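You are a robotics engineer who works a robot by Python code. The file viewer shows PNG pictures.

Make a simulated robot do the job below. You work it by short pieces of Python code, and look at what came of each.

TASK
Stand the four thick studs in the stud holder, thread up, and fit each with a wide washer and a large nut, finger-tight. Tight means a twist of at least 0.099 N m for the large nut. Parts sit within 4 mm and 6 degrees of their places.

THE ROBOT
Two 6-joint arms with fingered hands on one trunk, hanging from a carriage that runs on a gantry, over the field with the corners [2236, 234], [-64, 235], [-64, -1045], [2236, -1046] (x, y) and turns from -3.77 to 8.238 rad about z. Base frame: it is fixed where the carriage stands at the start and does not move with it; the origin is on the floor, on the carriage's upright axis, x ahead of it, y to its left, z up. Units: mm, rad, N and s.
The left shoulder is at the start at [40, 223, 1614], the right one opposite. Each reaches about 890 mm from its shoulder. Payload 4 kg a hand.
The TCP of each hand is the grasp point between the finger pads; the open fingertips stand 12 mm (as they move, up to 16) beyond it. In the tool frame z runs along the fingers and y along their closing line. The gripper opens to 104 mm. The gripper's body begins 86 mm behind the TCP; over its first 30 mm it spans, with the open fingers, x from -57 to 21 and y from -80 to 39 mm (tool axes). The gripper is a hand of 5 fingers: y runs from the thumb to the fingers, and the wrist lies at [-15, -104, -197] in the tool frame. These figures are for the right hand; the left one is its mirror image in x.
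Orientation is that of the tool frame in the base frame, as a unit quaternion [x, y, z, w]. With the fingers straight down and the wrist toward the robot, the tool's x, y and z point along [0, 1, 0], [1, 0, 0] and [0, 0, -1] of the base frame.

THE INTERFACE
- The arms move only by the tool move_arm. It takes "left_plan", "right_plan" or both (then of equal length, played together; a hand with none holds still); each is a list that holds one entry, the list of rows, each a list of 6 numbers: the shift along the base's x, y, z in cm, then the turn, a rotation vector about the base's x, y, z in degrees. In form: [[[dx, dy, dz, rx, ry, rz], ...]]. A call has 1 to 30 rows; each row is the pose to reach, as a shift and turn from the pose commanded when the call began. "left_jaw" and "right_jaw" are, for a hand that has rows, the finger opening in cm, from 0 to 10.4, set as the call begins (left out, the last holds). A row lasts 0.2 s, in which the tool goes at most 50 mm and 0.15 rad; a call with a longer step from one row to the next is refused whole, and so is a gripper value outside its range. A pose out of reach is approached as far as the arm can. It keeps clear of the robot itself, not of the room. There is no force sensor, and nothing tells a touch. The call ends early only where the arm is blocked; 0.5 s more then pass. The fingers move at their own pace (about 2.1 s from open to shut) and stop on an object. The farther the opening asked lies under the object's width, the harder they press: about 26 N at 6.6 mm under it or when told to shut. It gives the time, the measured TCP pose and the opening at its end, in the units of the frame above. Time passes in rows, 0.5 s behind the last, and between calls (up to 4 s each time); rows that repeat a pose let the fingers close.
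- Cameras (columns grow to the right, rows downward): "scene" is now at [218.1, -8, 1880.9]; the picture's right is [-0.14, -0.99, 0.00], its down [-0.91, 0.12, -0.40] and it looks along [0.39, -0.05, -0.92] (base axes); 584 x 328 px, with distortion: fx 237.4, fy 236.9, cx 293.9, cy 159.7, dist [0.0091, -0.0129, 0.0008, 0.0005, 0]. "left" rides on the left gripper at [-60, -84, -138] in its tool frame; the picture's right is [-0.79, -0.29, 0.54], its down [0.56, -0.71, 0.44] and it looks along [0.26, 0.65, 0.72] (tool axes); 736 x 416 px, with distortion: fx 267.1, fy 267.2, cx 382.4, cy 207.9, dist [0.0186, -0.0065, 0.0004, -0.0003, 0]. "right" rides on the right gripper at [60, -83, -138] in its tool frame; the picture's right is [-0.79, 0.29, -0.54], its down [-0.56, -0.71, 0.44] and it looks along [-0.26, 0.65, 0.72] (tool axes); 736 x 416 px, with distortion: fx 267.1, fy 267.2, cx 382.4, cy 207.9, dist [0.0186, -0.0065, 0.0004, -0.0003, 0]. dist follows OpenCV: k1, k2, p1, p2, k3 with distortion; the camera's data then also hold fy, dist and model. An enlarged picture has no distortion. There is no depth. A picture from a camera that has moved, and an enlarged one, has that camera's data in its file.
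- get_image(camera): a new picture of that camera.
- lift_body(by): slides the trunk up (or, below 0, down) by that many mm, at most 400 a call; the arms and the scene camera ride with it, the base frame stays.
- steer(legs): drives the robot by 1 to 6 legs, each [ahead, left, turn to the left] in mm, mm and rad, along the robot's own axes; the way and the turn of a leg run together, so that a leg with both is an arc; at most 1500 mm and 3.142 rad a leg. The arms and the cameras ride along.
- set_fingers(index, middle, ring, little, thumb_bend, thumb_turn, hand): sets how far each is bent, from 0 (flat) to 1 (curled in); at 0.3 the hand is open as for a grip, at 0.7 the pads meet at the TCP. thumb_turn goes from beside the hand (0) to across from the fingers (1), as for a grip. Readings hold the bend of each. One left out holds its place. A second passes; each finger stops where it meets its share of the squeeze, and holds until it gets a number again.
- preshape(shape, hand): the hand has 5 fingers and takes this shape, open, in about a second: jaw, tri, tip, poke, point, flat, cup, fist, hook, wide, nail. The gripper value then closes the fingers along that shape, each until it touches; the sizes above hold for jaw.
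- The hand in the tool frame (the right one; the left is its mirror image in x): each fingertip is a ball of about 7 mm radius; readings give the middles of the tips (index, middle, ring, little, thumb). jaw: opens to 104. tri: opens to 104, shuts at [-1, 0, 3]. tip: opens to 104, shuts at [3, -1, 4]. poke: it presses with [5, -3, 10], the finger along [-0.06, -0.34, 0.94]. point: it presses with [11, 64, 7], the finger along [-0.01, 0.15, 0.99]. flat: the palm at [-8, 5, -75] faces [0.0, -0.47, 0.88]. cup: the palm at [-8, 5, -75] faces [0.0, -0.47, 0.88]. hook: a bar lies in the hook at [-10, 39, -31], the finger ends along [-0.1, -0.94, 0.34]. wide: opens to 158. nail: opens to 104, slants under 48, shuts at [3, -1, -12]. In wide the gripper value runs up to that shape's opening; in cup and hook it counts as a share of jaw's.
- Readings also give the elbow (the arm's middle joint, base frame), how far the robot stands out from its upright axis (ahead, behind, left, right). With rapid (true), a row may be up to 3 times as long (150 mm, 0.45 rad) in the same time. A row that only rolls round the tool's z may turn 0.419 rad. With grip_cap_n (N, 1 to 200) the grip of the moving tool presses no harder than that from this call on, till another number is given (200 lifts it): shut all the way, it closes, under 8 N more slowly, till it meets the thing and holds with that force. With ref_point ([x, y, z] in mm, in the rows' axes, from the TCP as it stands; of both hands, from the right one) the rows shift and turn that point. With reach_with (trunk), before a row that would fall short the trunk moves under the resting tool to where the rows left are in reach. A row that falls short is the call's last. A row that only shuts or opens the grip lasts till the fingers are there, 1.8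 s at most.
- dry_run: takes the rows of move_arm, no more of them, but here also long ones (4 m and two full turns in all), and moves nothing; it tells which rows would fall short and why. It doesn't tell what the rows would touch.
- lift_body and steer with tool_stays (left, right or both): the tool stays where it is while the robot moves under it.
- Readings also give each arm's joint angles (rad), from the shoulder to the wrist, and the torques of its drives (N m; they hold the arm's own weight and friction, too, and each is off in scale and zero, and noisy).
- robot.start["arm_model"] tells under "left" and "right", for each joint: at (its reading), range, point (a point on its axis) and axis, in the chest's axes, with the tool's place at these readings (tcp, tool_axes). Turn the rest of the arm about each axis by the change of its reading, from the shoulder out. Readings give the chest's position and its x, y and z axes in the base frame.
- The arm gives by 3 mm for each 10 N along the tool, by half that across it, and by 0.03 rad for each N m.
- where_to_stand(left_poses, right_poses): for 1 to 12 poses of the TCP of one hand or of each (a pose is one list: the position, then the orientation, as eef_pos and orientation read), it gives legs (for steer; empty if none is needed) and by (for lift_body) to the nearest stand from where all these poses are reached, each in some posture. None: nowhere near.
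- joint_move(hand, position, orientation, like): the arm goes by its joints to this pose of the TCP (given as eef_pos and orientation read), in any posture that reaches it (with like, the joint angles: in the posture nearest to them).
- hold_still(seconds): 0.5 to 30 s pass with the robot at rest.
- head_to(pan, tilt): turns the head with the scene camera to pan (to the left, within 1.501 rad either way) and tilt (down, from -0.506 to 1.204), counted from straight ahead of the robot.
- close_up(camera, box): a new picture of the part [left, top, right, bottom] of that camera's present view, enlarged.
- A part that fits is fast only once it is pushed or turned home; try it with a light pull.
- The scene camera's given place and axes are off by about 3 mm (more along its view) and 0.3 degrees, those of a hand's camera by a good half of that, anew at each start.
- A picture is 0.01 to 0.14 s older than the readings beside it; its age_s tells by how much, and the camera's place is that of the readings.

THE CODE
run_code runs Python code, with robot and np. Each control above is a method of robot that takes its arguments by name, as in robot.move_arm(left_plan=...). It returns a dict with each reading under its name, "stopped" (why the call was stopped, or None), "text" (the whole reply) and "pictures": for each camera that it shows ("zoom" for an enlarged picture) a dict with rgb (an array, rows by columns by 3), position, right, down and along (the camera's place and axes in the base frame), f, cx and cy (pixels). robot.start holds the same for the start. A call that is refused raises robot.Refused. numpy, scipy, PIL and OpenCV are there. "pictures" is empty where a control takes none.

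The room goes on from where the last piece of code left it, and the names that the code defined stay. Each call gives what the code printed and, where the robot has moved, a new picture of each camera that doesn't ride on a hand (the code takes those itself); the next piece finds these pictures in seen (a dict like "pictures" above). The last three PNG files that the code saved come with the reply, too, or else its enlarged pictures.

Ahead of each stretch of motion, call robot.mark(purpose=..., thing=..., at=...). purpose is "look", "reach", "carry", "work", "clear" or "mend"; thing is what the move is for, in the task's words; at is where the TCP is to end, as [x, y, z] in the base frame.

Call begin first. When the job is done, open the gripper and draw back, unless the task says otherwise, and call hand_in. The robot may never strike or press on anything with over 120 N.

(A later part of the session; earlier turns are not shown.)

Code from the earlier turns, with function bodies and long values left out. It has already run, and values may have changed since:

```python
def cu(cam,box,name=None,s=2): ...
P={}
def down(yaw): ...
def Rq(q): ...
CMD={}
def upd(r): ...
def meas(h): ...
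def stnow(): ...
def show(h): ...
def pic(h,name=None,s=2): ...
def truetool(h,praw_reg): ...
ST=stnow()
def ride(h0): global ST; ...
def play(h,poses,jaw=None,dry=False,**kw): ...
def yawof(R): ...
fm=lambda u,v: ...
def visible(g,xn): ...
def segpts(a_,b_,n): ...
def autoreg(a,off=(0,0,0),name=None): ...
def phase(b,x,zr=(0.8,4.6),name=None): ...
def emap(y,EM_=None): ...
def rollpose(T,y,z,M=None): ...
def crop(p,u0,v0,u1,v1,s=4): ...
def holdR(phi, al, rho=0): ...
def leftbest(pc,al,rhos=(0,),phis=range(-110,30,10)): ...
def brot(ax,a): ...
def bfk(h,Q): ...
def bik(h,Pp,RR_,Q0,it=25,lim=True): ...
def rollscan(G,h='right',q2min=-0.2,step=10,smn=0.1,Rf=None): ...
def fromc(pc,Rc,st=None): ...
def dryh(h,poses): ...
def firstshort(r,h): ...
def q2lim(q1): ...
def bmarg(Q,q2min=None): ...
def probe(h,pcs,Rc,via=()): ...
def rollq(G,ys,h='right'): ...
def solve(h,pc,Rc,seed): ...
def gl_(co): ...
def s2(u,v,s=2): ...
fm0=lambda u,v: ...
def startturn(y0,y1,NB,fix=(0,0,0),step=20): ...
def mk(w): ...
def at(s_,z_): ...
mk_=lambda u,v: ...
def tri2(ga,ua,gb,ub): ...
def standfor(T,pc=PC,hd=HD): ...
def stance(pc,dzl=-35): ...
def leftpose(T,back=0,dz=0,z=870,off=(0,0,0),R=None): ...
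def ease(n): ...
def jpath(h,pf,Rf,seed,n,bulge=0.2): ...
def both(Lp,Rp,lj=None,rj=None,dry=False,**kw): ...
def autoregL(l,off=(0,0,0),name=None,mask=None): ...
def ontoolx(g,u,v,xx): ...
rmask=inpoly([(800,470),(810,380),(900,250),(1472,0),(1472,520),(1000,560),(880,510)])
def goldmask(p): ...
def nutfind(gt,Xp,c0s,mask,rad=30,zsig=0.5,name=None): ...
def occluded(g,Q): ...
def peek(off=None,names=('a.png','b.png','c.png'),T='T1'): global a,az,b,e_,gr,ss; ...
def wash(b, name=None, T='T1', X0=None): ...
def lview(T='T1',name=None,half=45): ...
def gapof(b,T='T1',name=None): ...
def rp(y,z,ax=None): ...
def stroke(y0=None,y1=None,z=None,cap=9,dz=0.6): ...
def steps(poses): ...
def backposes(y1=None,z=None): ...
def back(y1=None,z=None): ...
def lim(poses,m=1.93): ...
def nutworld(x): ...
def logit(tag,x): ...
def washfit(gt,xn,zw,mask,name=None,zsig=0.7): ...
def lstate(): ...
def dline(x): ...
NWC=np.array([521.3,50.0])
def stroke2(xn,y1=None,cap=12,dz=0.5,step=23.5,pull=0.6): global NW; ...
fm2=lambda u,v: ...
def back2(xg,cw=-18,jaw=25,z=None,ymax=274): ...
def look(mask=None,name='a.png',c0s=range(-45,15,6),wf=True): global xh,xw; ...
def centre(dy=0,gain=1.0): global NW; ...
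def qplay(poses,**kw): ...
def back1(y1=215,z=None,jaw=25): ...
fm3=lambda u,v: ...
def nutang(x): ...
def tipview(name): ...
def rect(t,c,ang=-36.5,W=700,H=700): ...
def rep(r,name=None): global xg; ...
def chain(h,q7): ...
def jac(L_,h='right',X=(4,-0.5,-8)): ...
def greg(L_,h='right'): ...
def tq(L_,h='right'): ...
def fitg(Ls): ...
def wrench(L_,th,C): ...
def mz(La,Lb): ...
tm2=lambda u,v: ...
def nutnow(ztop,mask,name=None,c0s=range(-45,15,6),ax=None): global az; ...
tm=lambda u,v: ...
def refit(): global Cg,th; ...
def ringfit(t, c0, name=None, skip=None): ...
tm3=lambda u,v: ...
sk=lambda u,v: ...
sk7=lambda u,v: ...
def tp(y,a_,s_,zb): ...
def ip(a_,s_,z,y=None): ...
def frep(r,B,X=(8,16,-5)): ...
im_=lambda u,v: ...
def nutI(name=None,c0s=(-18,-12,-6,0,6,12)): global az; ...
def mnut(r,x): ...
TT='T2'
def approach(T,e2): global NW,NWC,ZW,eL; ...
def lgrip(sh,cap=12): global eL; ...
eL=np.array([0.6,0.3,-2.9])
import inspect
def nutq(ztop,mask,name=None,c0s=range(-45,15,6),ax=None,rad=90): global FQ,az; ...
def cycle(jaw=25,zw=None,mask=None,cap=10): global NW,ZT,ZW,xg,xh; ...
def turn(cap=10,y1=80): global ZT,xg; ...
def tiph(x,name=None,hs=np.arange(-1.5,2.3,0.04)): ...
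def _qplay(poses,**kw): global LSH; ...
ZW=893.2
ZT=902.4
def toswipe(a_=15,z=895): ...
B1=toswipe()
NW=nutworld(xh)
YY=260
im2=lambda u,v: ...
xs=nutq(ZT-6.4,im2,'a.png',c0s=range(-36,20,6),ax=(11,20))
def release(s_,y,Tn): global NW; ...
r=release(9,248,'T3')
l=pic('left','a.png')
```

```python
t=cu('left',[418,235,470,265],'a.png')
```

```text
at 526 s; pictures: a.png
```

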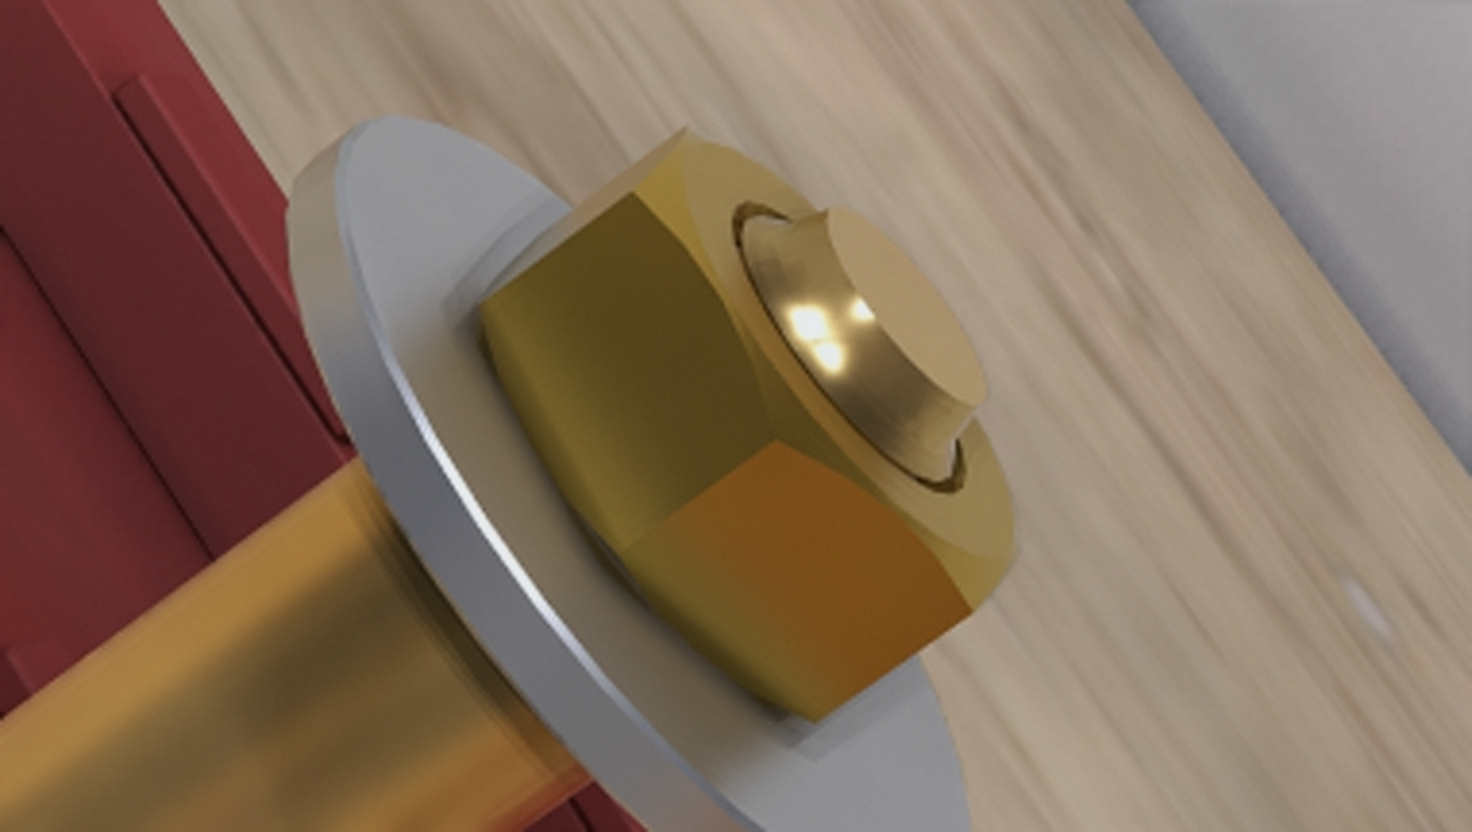

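```python
x=ringfit(t,(908,305))
robot.mark(purpose='reach',thing='large nut and its thick stud',at=(CMD['right'][0]+[60,0,0]).round().tolist())
h0=stnow(); r=upd(robot.steer(legs=[[-59.9,-3.4,0]])); ride(h0); print(r['t'],r['stopped'],ST); show('left'); show('right')
TT='T3'; ZT=910.1
e2,gr=autoregL(pic('left','b.png'),eL,None,rmask)
xh=nutq(ZT,lambda u,v:False,'a.png',c0s=range(-48,12,6)); print(P[TT])
```

```text
h 1.936 dist 200.2 tilt [-0.4 -0.5] n 160 res 0.19
527.5 None (1290.6, -174.7, 1171.0, np.float64(176.73245384197796))
t=527.5 left p=[633.7  18.2 876.1] w=35.9 q=[ 0.87 -0.29  0.69  1.22 -0.96  0.01] err=[ 1.55  0.5  -0.53] rot=[-0.07 -0.12 -0.48]
t=527.5 right p=[640.3  53.6 926.6] w=27.4 q=[ 1.01  0.04  1.13  0.67 -1.85 -0.99] err=[2.31 2.02 2.44] rot=[-0.02 -0.11 -0.26]
L true-cmd [0.36 0.68 0.  ] rot [-0.17  0.12 -0.09] n 157 res 0.2
  y 248 nut [ 2.5  1.8 17.3] tilt [-0.1 -0.2] corner -22.1 n 229 res 0.16 d -1.4 NW [640.7  51.1] ang 30.1
[642.7   52.74 904.2 ]
at 527 s; pictures: scene, b.png, a.png
```

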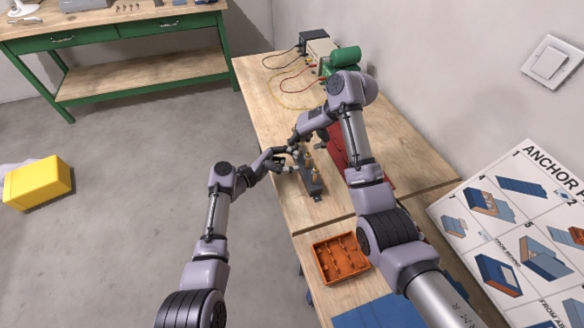

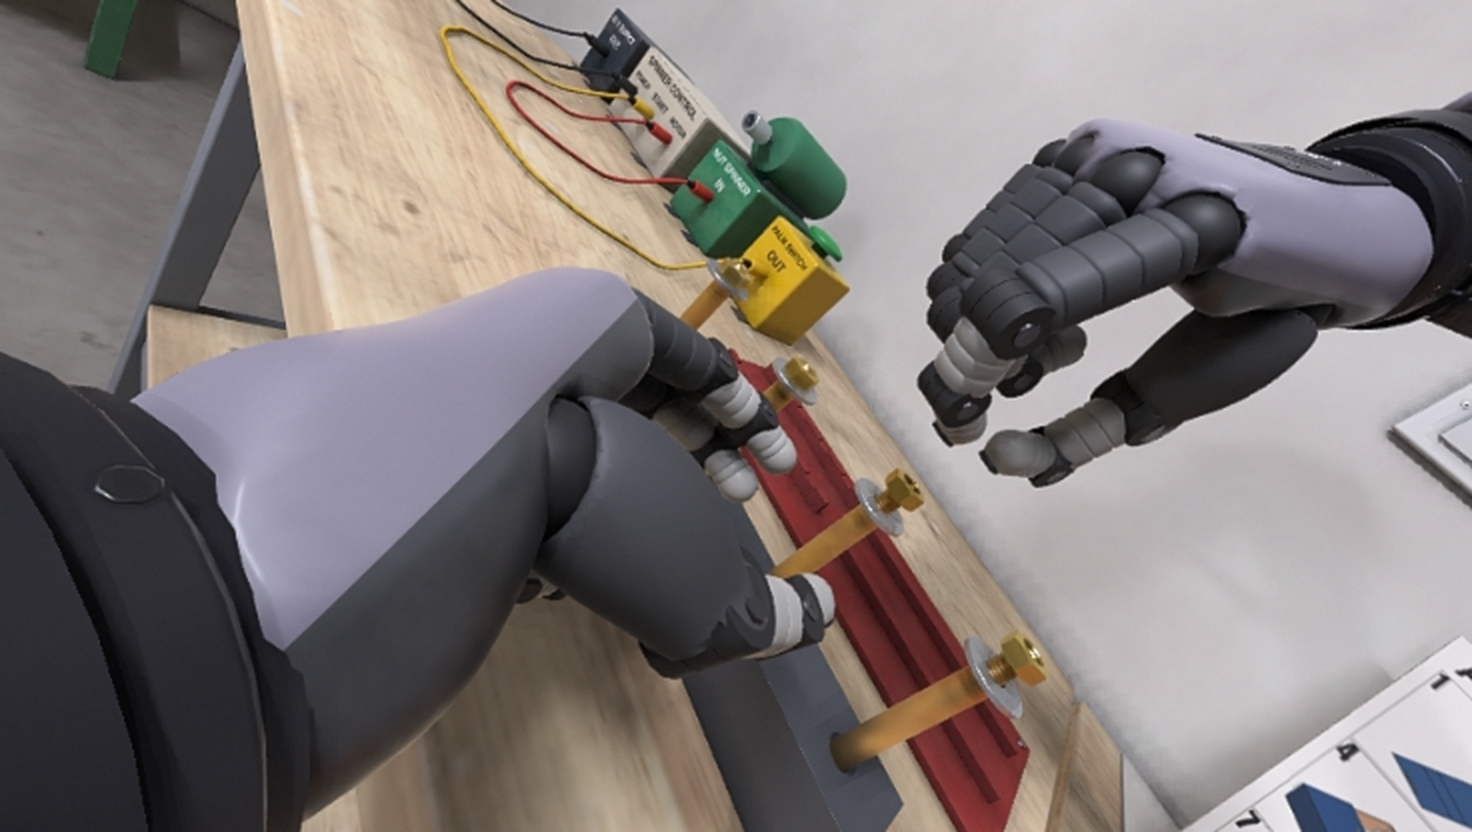

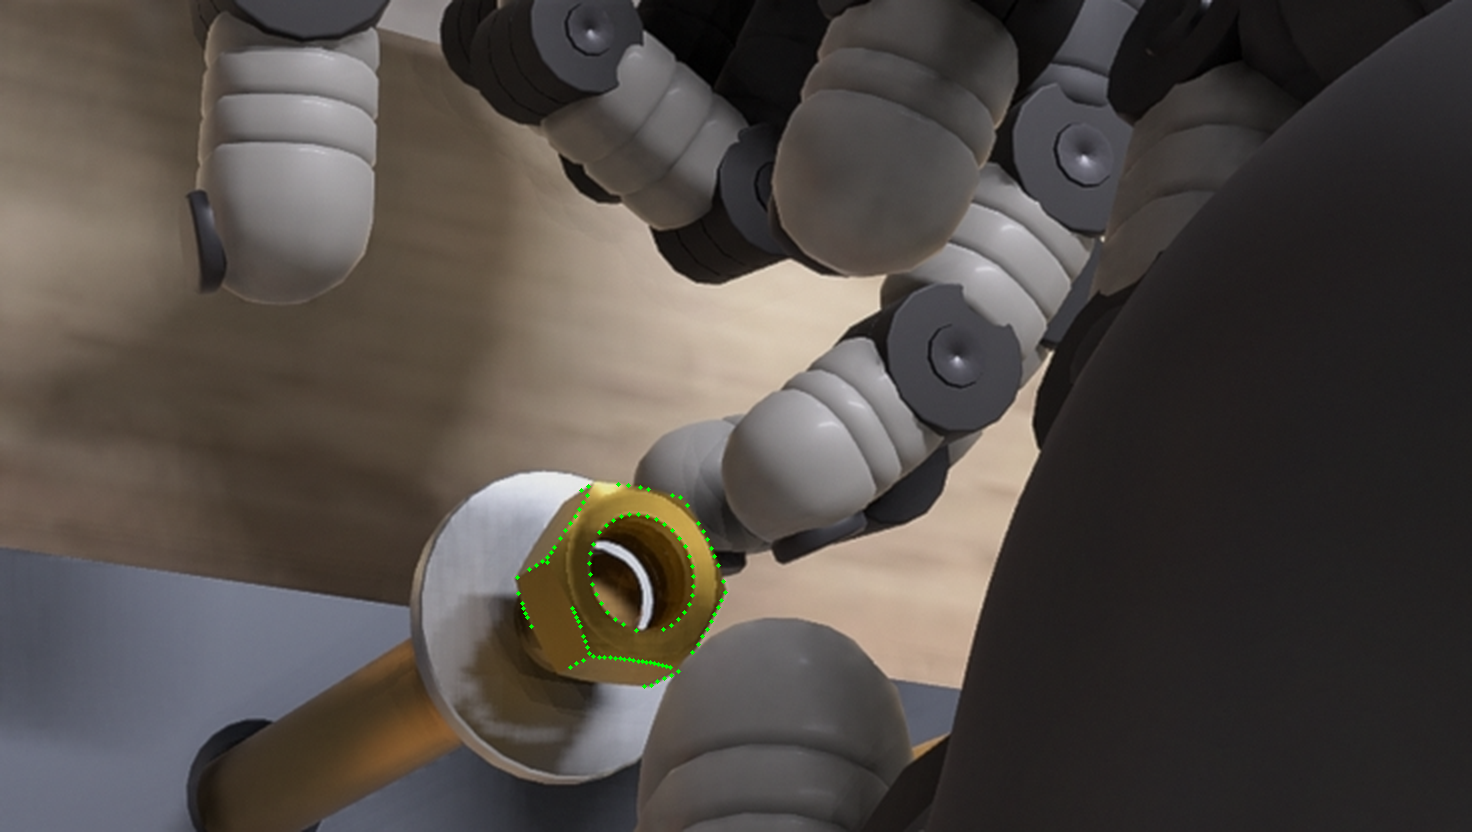

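```python
src=inspect.getsource(ringfit).replace('def ringfit(t,c0,name=None,skip=None):','def ringfit2(t,c0,D0,name=None,skip=None):').replace('np.arange(150,200,2.)','np.arange(D0*0.9,D0*1.15,2.)'); exec(src)
t2=cu('left',[379,176,421,200],'a.png'); t1=cu('left',[350,127,386,147],'b.png')
print([np.linalg.norm(gr['position']-P[k]).round(1) for k in('T1','T2','T3')])
```

```text
[np.float64(244.7), np.float64(211.9), np.float64(192.9)]
at 527 s; pictures: a.png, b.png
```

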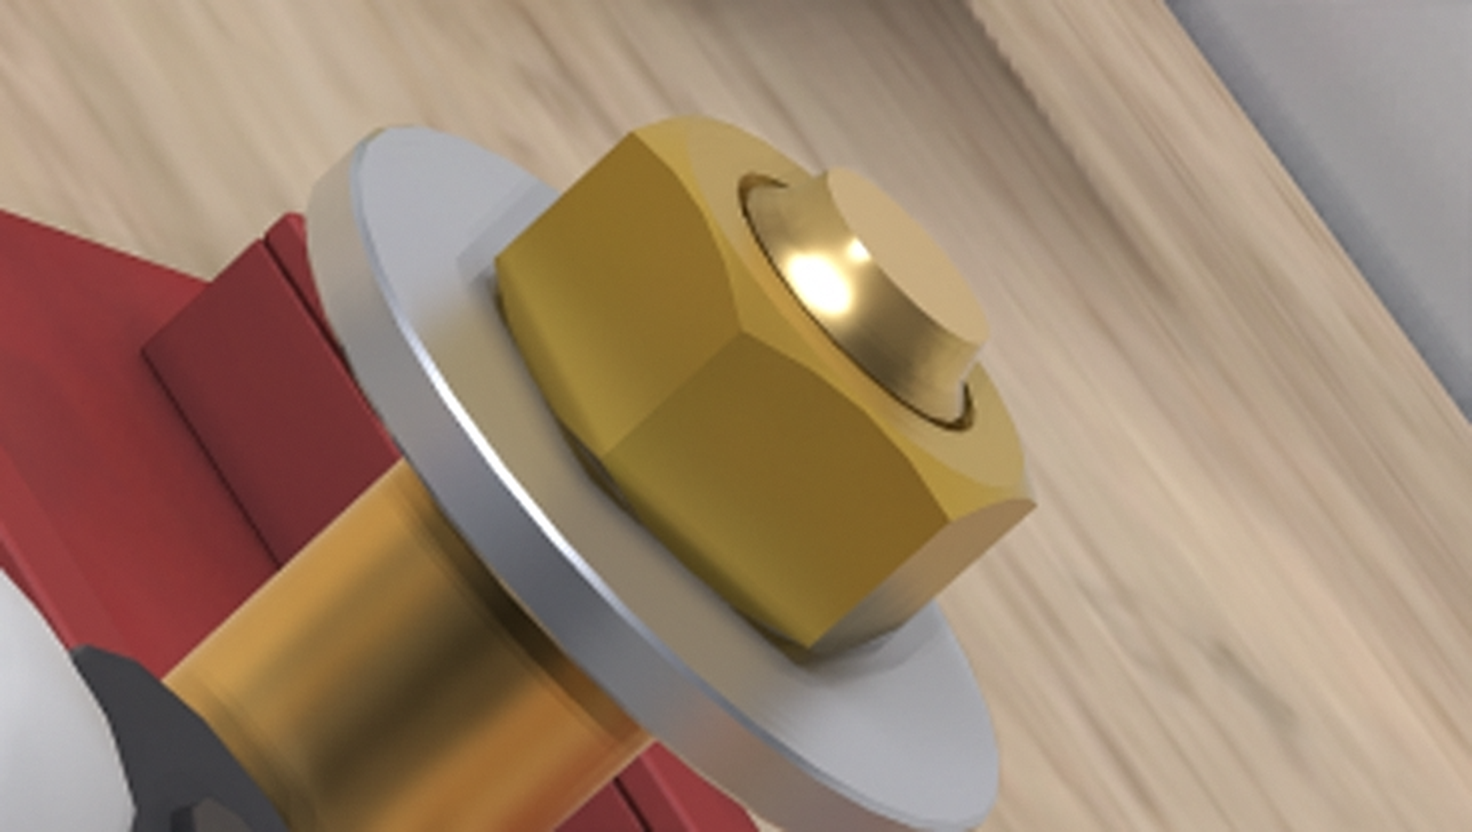

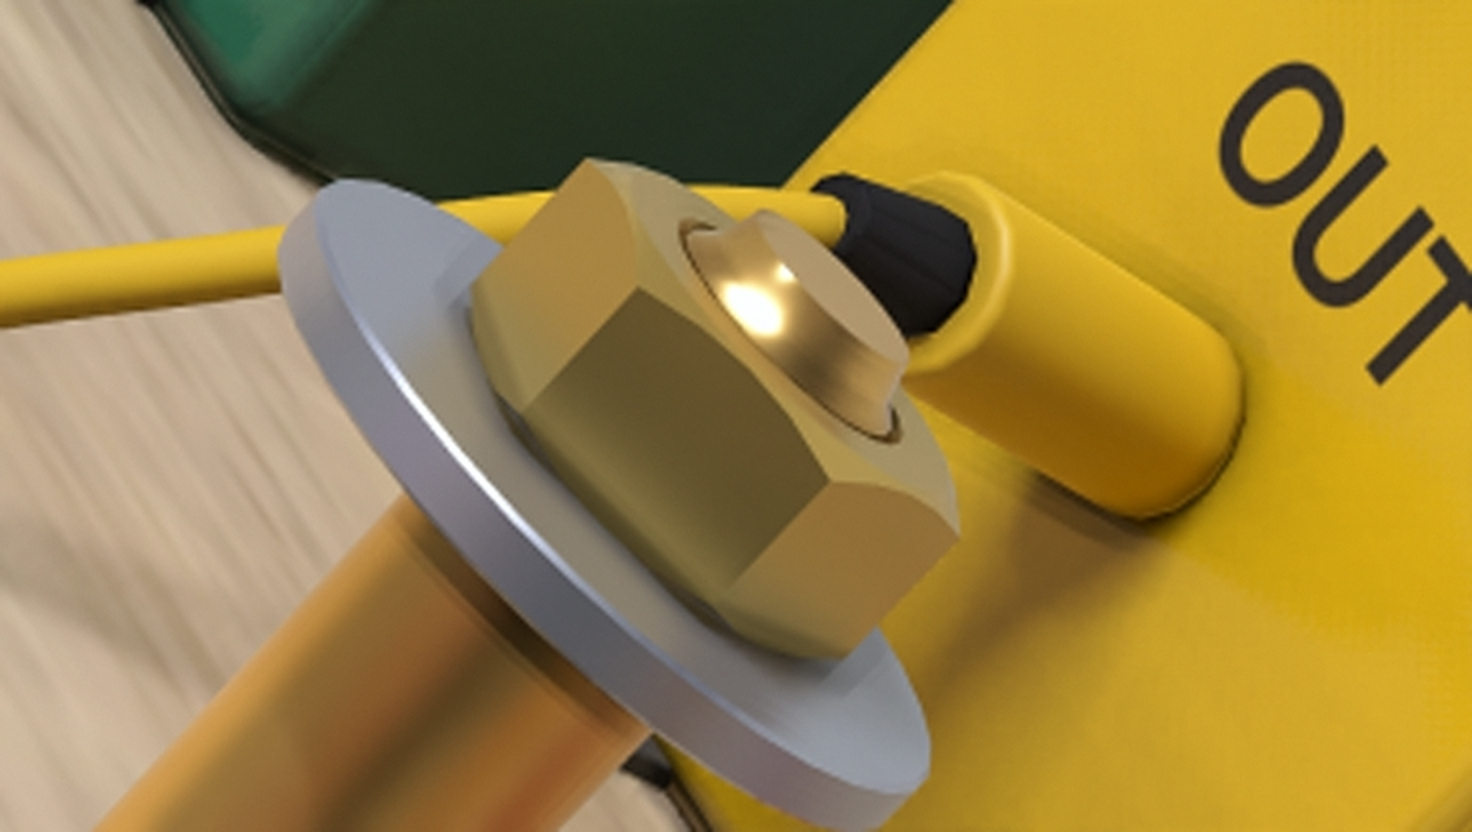

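```python
x=ringfit2(t2,(908,257),216,'a.png'); x=ringfit2(t1,(835,290),250,'b.png')
tq_=cu('left',[387,175,416,192]); 
for k in range(3):
    t2=cu('left',[379,176,421,200]); t1=cu('left',[350,127,386,147]); ringfit2(t2,(908,257),216); ringfit2(t1,(835,290),250)
```

```text
h 1.948 dist 220.5 tilt [-0.  0.] n 154 res 0.17
h 1.937 dist 255.1 tilt [-0. -0.] n 152 res 0.17
h 1.945 dist 220.5 tilt [-0.1  0. ] n 153 res 0.18
h 1.937 dist 255.1 tilt [-0. -0.] n 152 res 0.18
h 1.943 dist 220.2 tilt [-0.  0.] n 153 res 0.17
h 1.942 dist 255.4 tilt [-0. -0.] n 152 res 0.16
h 1.95 dist 220.8 tilt [-0.1  0. ] n 153 res 0.17
h 1.933 dist 254.9 tilt [-0. -0.] n 152 res 0.16
at 527 s; pictures: a.png, b.png
```

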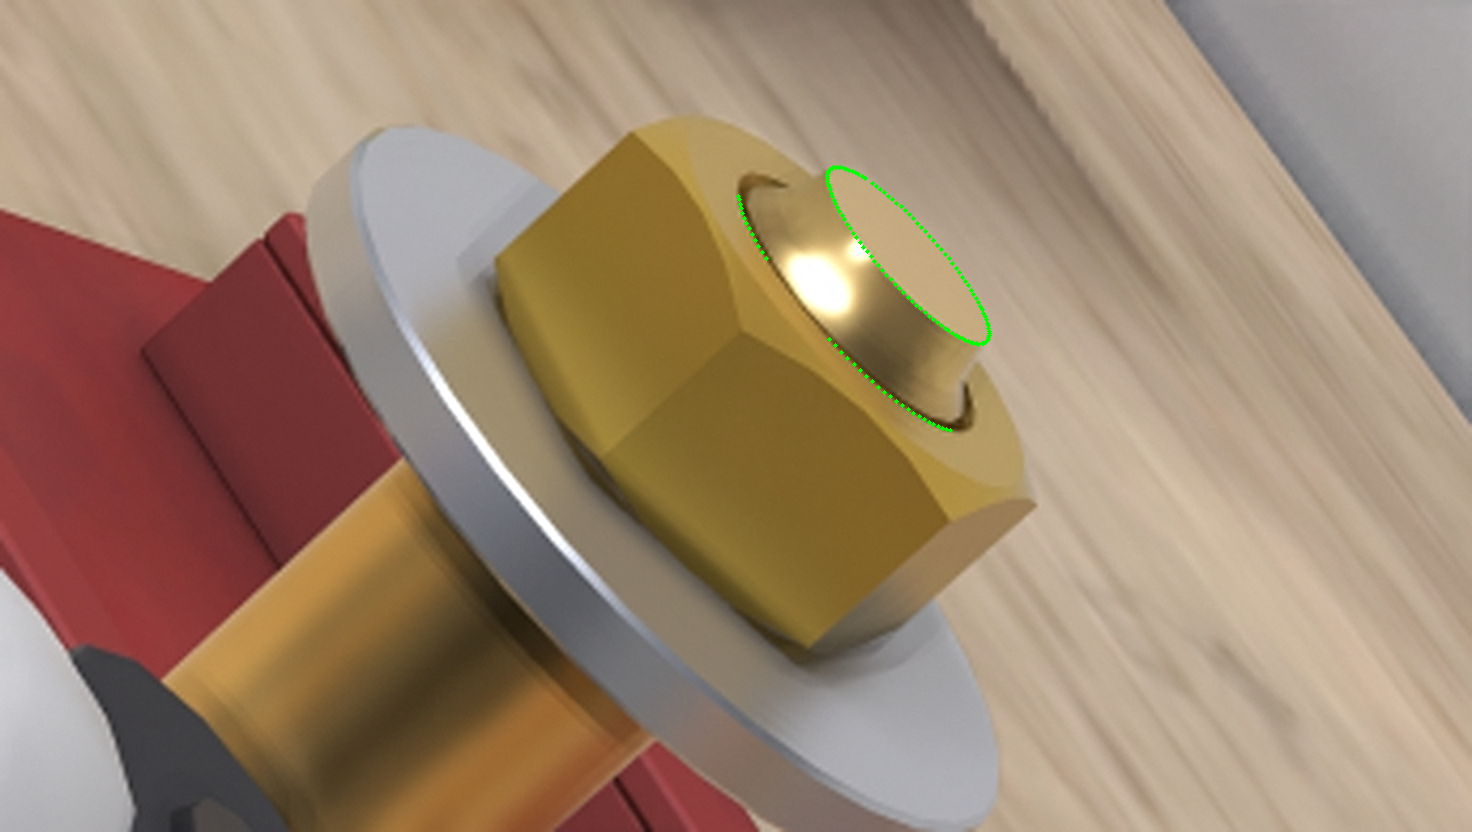

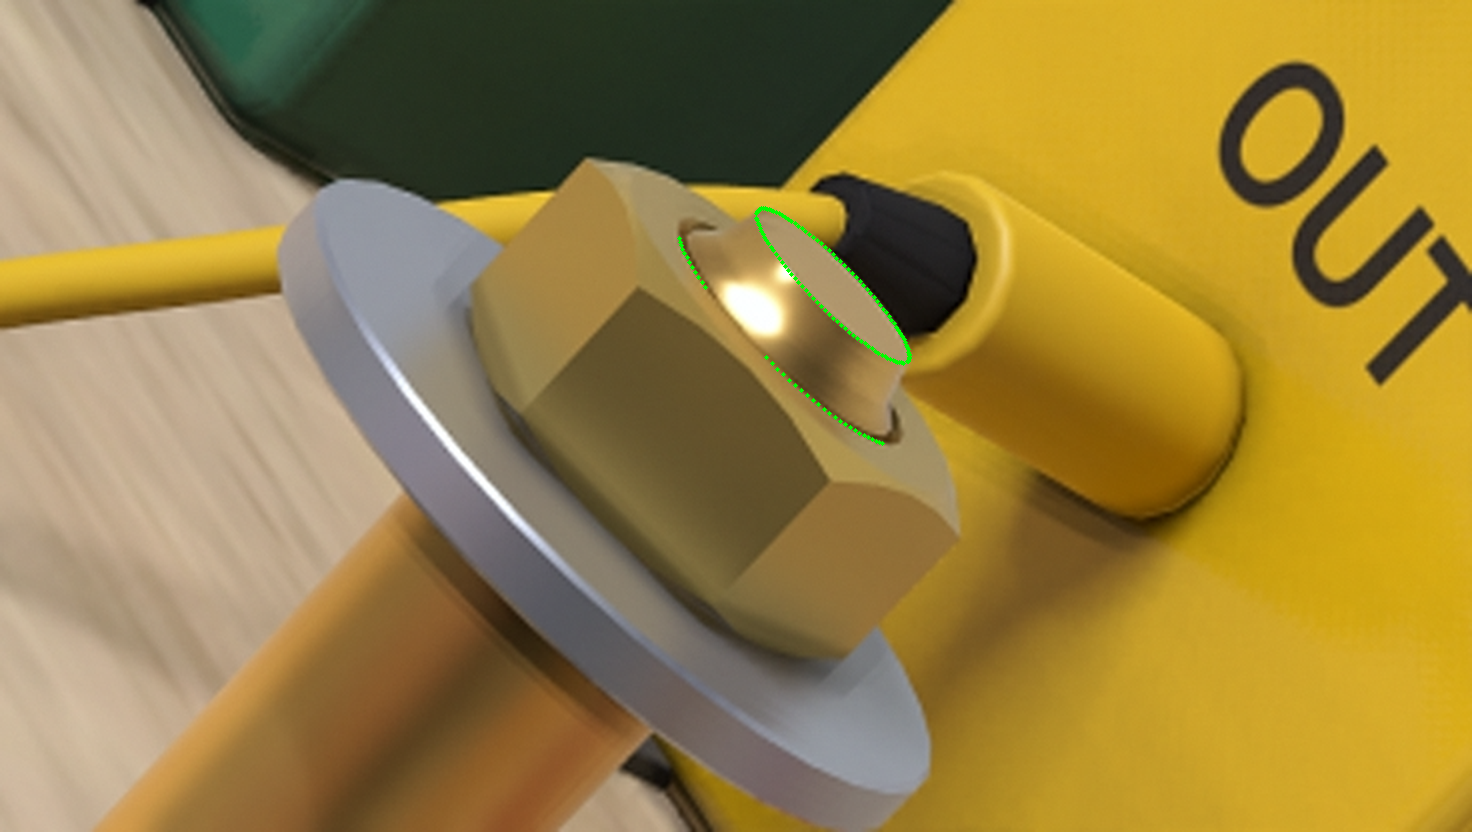

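```python
def approach2(T,e2,back=2.4):
    global eL,NW,ZW,NWC
    eL=np.array(e2)+[-0.2,-1.0,0.0]; pL,RL_=CMD['left']; pT,_=leftpose(T,back=back,z=869,off=eL)
    NW=nutworld(xh)+[0.6,0]; NWC=NW.copy(); ZW=896.2; p0,R0=CMD['right']; y0=yawof(R0)%360; y1=y0+(-18-np.degrees(xh[5]))
    while y1>274: y1-=60
    while y1<214: y1+=60
    p1,R1=rp(y1,ZW); fs=[0.12,0.35,0.62,0.85,0.97,1.0]
    Lp=[(pL+(pT-pL)*f_,RL_) for f_ in fs]; Rp=[(p0+(p1-p0)*np.array([min(1,2*f_),min(1,2*f_),f_]),down(y0+(y1-y0)*(k+1)/6)) for k,f_ in enumerate(fs)]
    robot.mark(purpose='reach',thing='large nut and its thick stud',at=p1.round().tolist())
    return both(Lp,Rp,rj=25,lj=26)
r=approach2(TT,e2)
e3,gr=autoregL(pic('left','b.png'),eL,None,rmask); pt,Rt=truetool('left',gr); sh=Rt.T@(np.r_[P[TT][:2],869]-pt); print('shank',sh.round(1),r['left_fingertips'])
xh=nutq(ZT,fm2,'a.png',c0s=range(-42,7,6))
```

```text
t=529.0 left p=[642.6  48.3 870.6] w=26.5 q=[ 0.9  -0.33  0.59  1.24 -0.9  -0.06] err=[ 1.3  -0.76 -0.07] rot=[-0.07 -0.12 -0.48]
t=529.0 right p=[637.6  51.7 896.5] w=26.3 q=[ 1.01  0.04  1.02  0.67 -1.81 -1.1 ] err=[1.59 1.99 1.63] rot=[-0.24 -0.08 -0.35]
L true-cmd [ 1.25  1.04 -0.68] rot [-0.06  0.03 -0.06] n 128 res 0.18
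shank [0.6 0.6 2.7] [[-7.1, 19.3, 4.7], [10.4, 20.2, 4.4], [26.2, -7.2, -54.6], [42.6, -9.6, -62.3], [0.4, -21.9, 2.9]]
  y 252 nut [  3.5   0.2 -12.7] tilt [0.1 0.1] corner -18.1 n 255 res 0.19 d -0.0 NW [640.4  50.6] ang 30.2
at 529 s; pictures: scene, b.png, a.png
```

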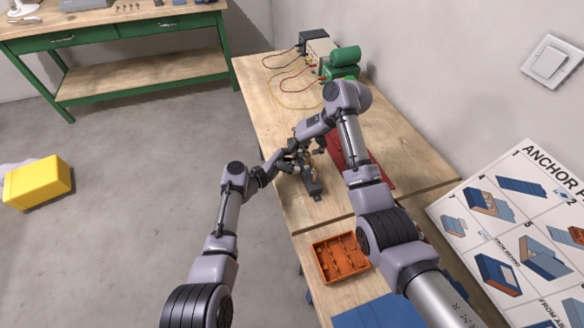

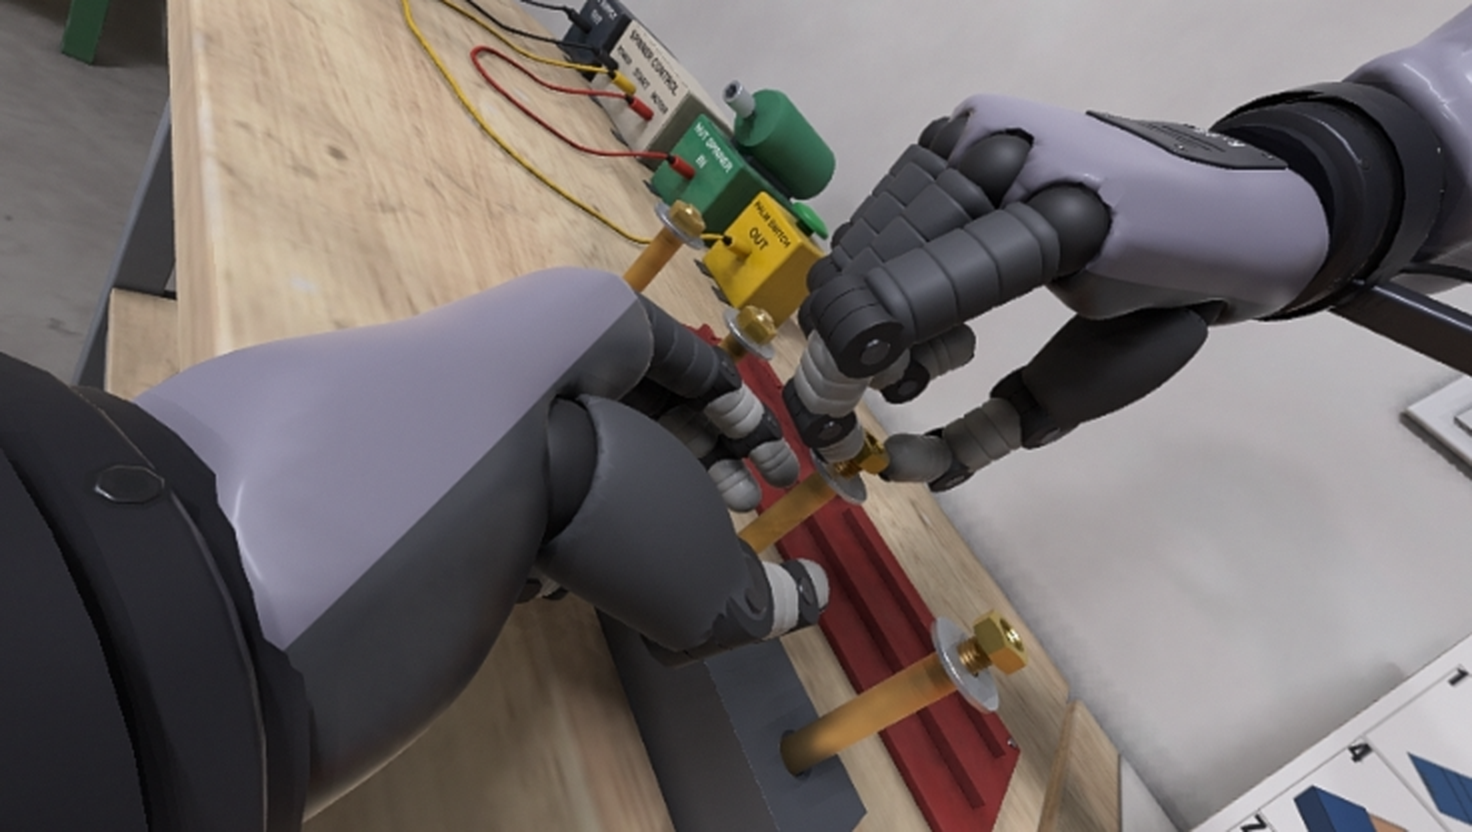

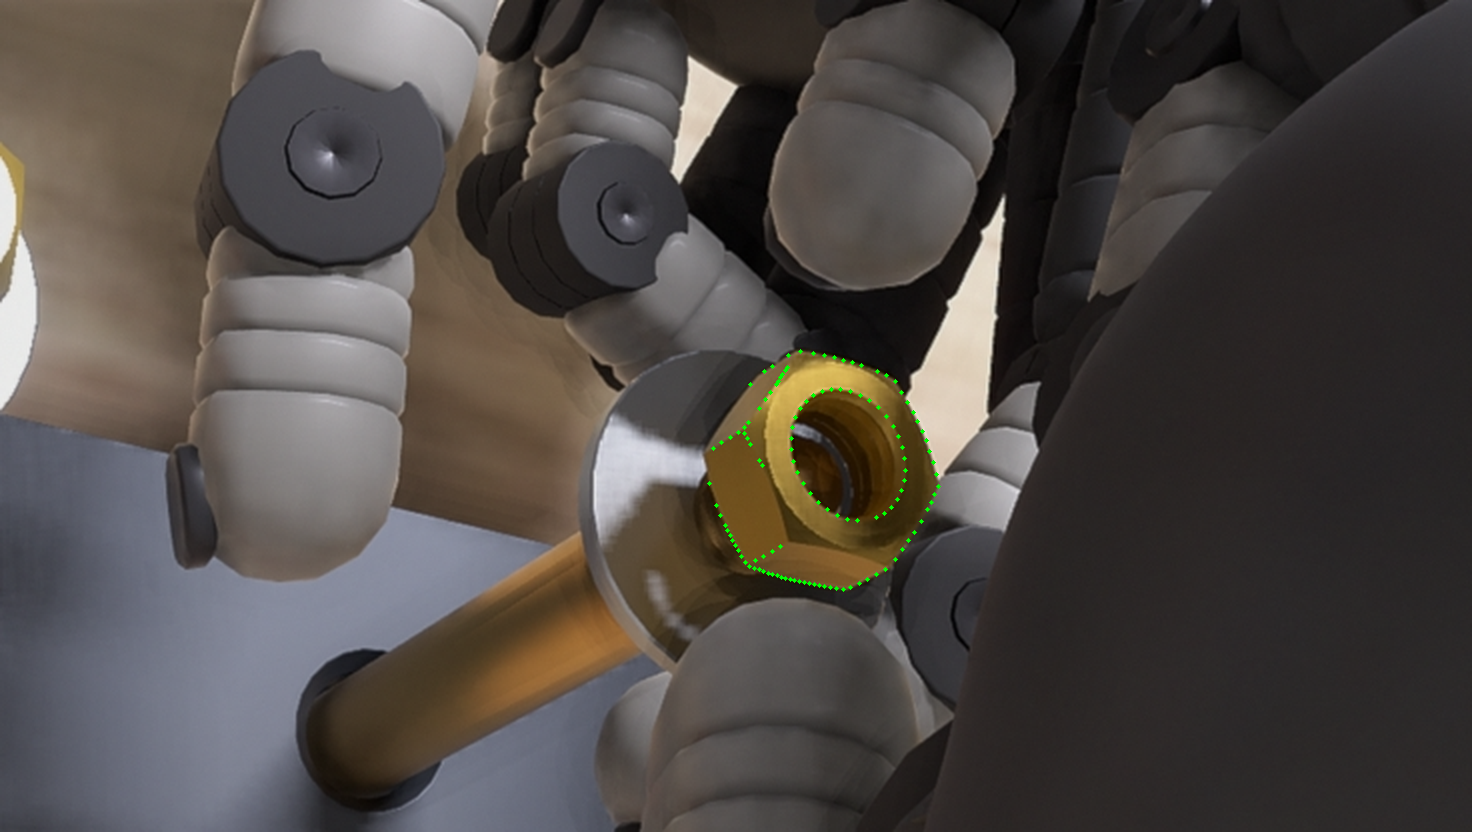

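```python
pL,RL_=CMD['left']; p1=pL+RL_@[0,1.2,0]; eL=e3
robot.mark(purpose='reach',thing='thick stud, to hold it against turning',at=p1.round().tolist())
r=play('left',[(p1,RL_)]*7,jaw=0,grip_cap_n=13); print(r['left_fingertips'])
xh=nutq(ZT,fm2,'a.png',c0s=range(-42,7,6))
```

```text
t=530.9 left p=[640.8  49.3 870. ] w=5.5 q=[ 0.92 -0.33  0.57  1.26 -0.89 -0.07] err=[ 0.65 -0.11 -0.67] rot=[-0.05  0.   -0.38]
[[-6.1, 9.6, 4.7], [9.3, 10.3, 4.2], [26.8, -7.1, -59.8], [41.7, -9.2, -64.9], [0.1, -9.7, 2.9]]
  y 252 nut [  4.6  -0.5 -13. ] tilt [ 0.4 -0.1] corner -15.6 n 236 res 0.18 d 1.2 NW [641.7  50.9] ang 27.7
at 531 s; pictures: scene, a.png
```

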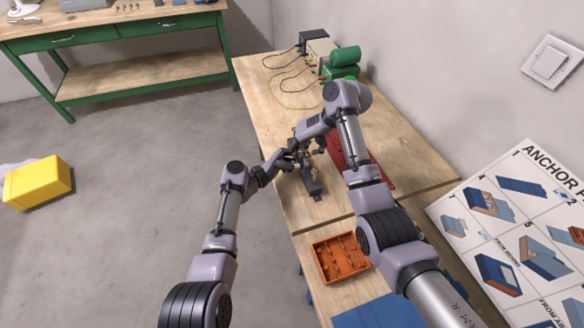

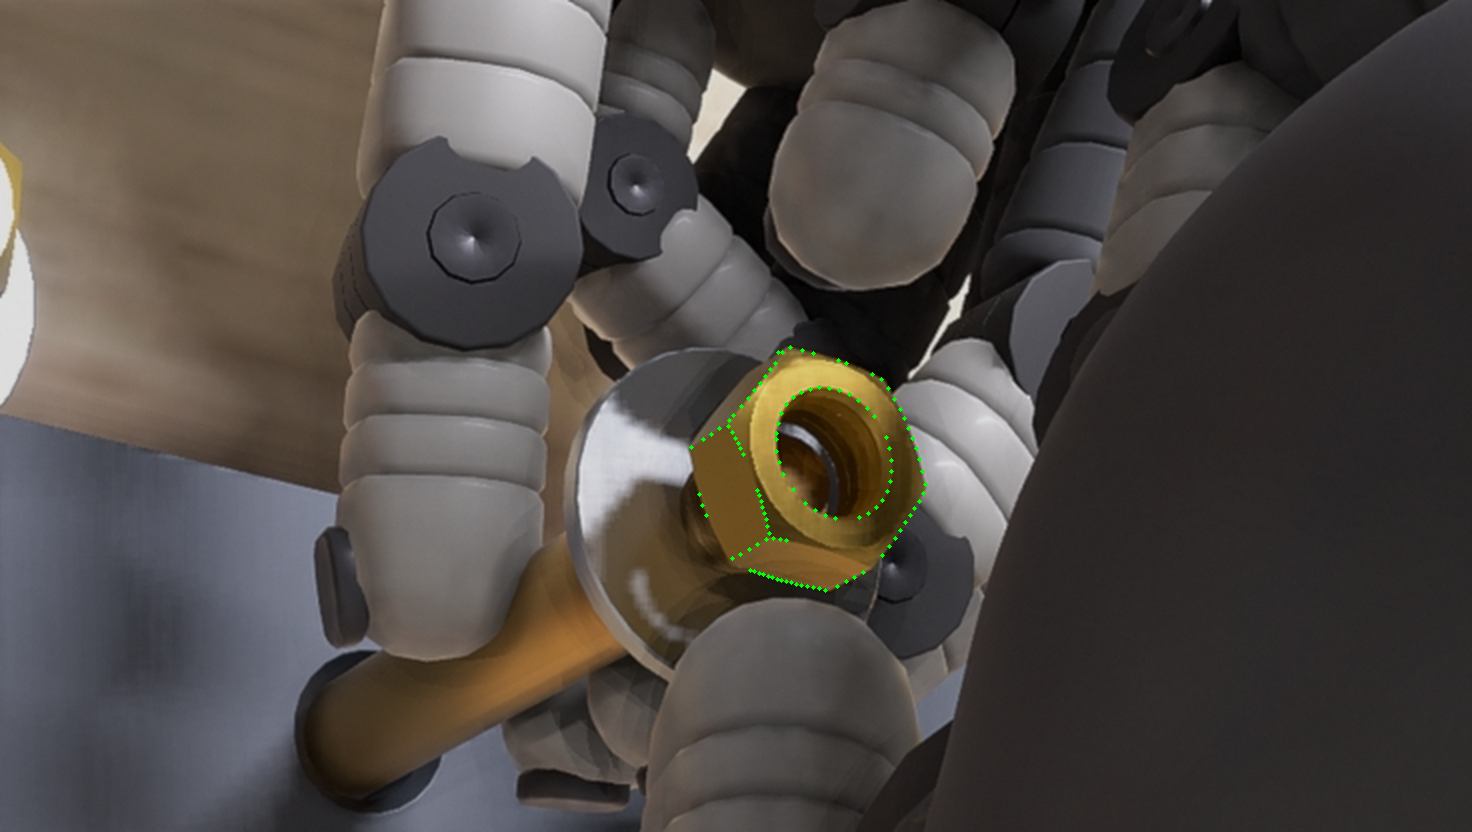

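```python
src=inspect.getsource(turn).replace('-33<np.degrees(xg[5])<-10','-33<np.degrees(xg[5])<-7'); exec(src)
robot.mark(purpose='work',thing='large nut, run down the thick stud',at=[642,52,895])
ok=turn()
for k in range(3):
    if not ok: print('STOP'); break
    ok=cycle()
```

```text
y 80 nut [  4.4  -1.  -12.5] tilt [-0.8 -1.7] corner -22.6 n 107 res 0.18 d 1.1 NW [641.9  50.5] ang 42.6
stroke 1 t 534.0 w 6.7 left (array([ 0.8, -0.3,  0.1]), 5.2) ZT 909.53
  y 265 nut [  5.   -3.4 -11.8] tilt [ 1.1 -0.9] corner -16.4 n 199 res 0.19 d 2.3 NW [642.8  53.8] ang 41.0
  y 263 nut [  5.2  -0.5 -11.4] tilt [ 1.4 -1. ] corner -17.9 n 235 res 0.19 d 1.7 NW [643.8  53.6] ang 40.9
  y 80 nut [  4.7  -0.7 -11.9] tilt [-1.6  0.8] corner -25.4 n 119 res 0.17 d 1.4 NW [643.1  54.9] ang 45.4
stroke 2 t 541.2 w 7.8 left (array([ 1. , -0.7, -0.8]), 5.1) ZT 908.92
  y 267 nut [  4.7   1.  -11.3] tilt [ 0.6 -0.9] corner -17.1 n 239 res 0.19 d 0.9 NW [644.3  52.1] ang 44.5
  y 80 nut [  5.5   0.2 -11.8] tilt [-2.  -1.2] corner -20.4 n 99 res 0.17 d 1.9 NW [643.1  52.6] ang 40.4
stroke 3 t 548.1 w 7.6 left (array([-0.1, -0.7,  0.3]), 5.1) ZT 908.28
  y 262 nut [  3.2  -0.3 -10.5] tilt [ 0.8 -0.6] corner -18.4 n 219 res 0.19 d -0.2 NW [643.4  52.5] ang 40.8
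  y 80 nut [  5.4  -2.3 -13.2] tilt [-3.3 -0.4] corner -18.5 n 82 res 0.21 d 2.4 NW [640.9  50.9] ang 38.5
stroke 4 t 554.4 w 8.4 left (array([-0.1, -0.8,  0.3]), 5.5) ZT 907.65
at 554 s; pictures: scene, a.png, b.png
```

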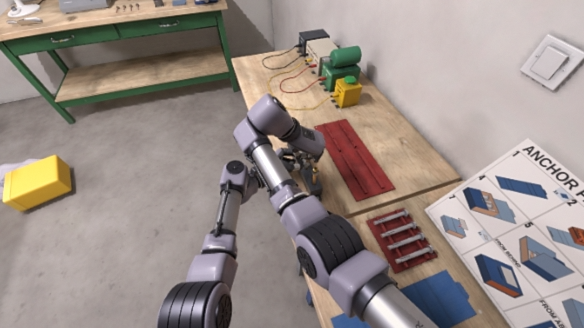

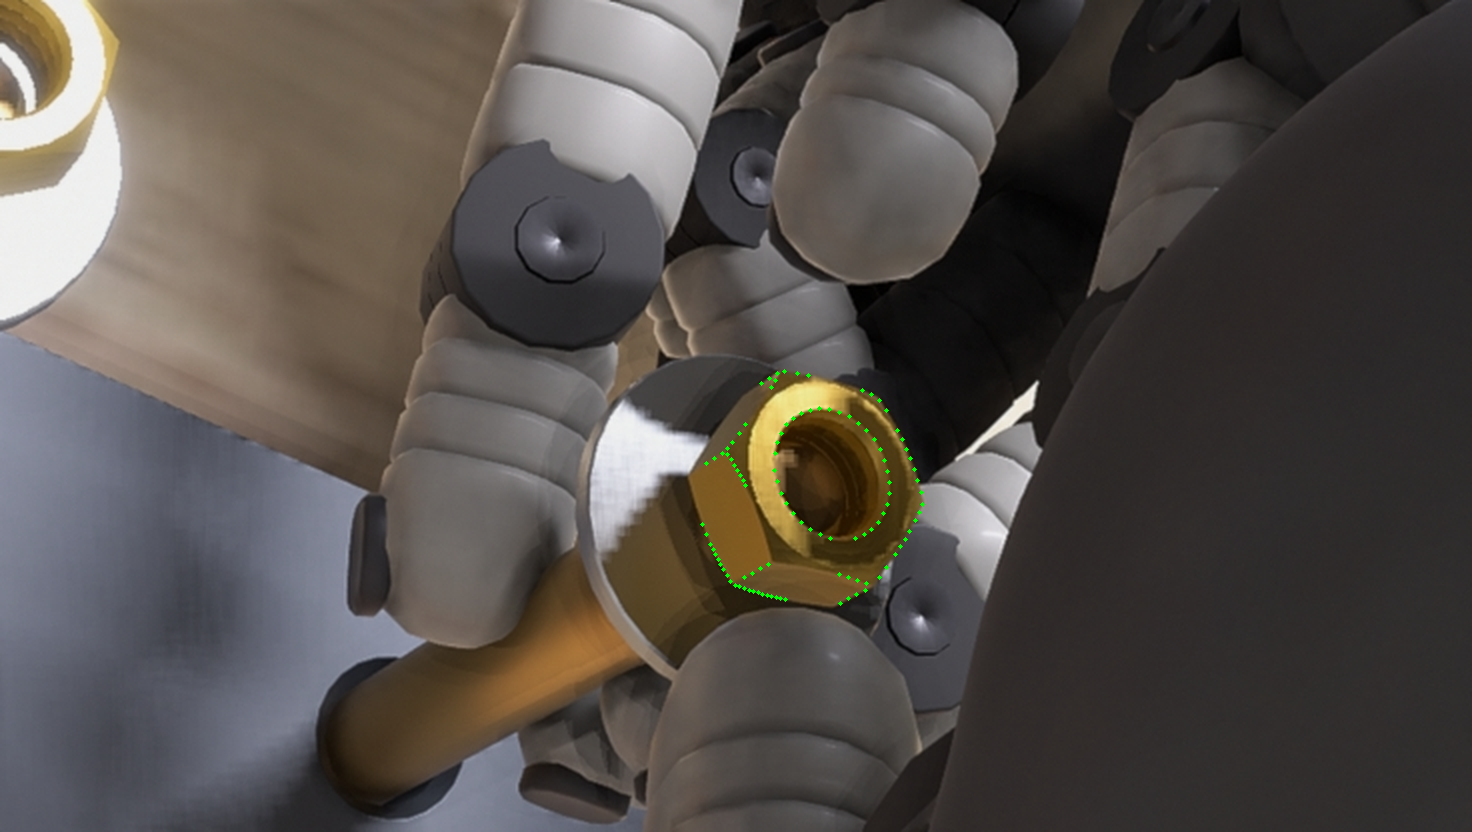

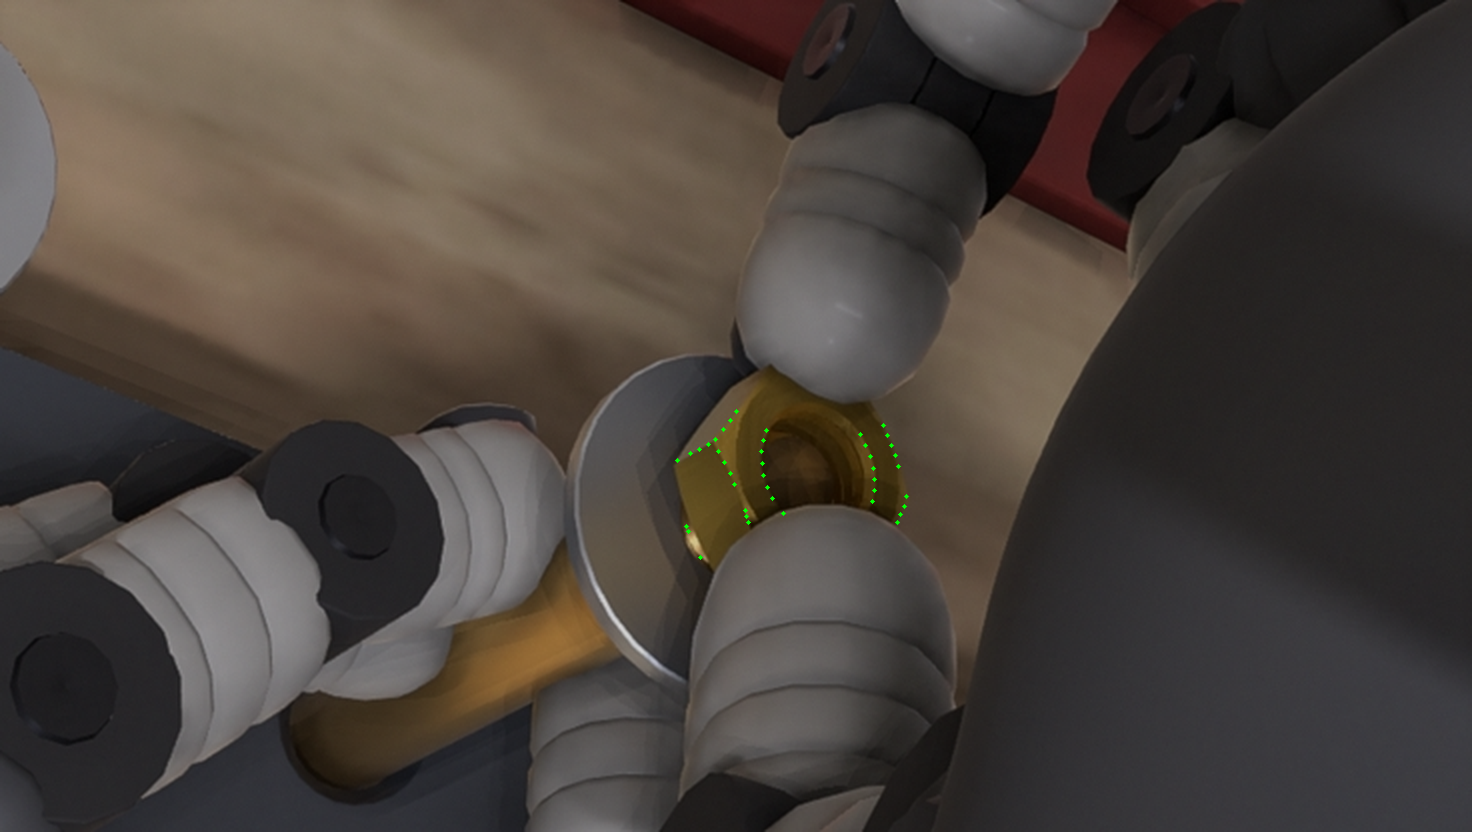

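```python
ZT-=0.8
for zw in (894.2,894.0,893.8,893.6):
    if not cycle(jaw=23,zw=zw,mask=fm3): print('STOP'); break
    print((meas('right')[0]-CMD['right'][0]).round(1))
```

```text
y 260 nut [  4.3  -0.4 -11.3] tilt [-0.1 -0.8] corner -16.4 n 201 res 0.18 d 0.9 NW [643.8  52.7] ang 36.9
  y 80 nut [  4.5   0.1 -11.1] tilt [-2.5 -0.2] corner -18.3 n 92 res 0.22 d 0.9 NW [643.7  53.2] ang 38.3
stroke 5 t 560.7 w 7.1 left (array([ 0.2, -1.1,  0.1]), 4.3) ZT 906.23
[0.8 2.1 3.9]
  y 260 nut [  3.2  -1.4 -10.8] tilt [-0.4 -1.6] corner -15.8 n 177 res 0.16 d 0.1 NW [643.2  54.1] ang 36.2
  y 80 nut [  3.7  -0.4 -10.4] tilt [-1.6  0.3] corner -14.3 n 91 res 0.22 d 0.3 NW [642.9  55.3] ang 34.3
stroke 6 t 567.0 w 7.7 left (array([ 1.4, -0.3, -1.3]), 5.1) ZT 905.6
[0.2 1.  2.8]
  y 256 nut [  4.5  -0.6 -11.3] tilt [ 0.  -1.8] corner -19.5 n 205 res 0.16 d 1.2 NW [643.7  54.5] ang 35.8
  y 80 nut [  4.6   0.2 -11.1] tilt [-2.   0.5] corner -21.6 n 93 res 0.18 d 1.0 NW [643.8  55.5] ang 41.6
stroke 7 t 573.2 w 7.5 left (array([-0.1, -2. ,  0.3]), 4.6) ZT 904.99
[0.3 0.2 2.5]
  y 264 nut [  4.2   0.2 -10.3] tilt [ 1.7 -1.8] corner -17.9 n 213 res 0.18 d 0.6 NW [643.9  54.2] ang 41.5
  y 80 nut [ 4.5  0.9 -8.5] tilt [-1.2  1.2] corner -11.2 n 100 res 0.19 d 0.8 NW [643.6  54.9] ang 31.2
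stroke 8 t 580.1 w 8.2 left (array([-0.9, -2.1, -0.3]), 4.1) ZT 904.36
[0.8 2.5 4.2]
at 580 s; pictures: scene, a.png, b.png
```

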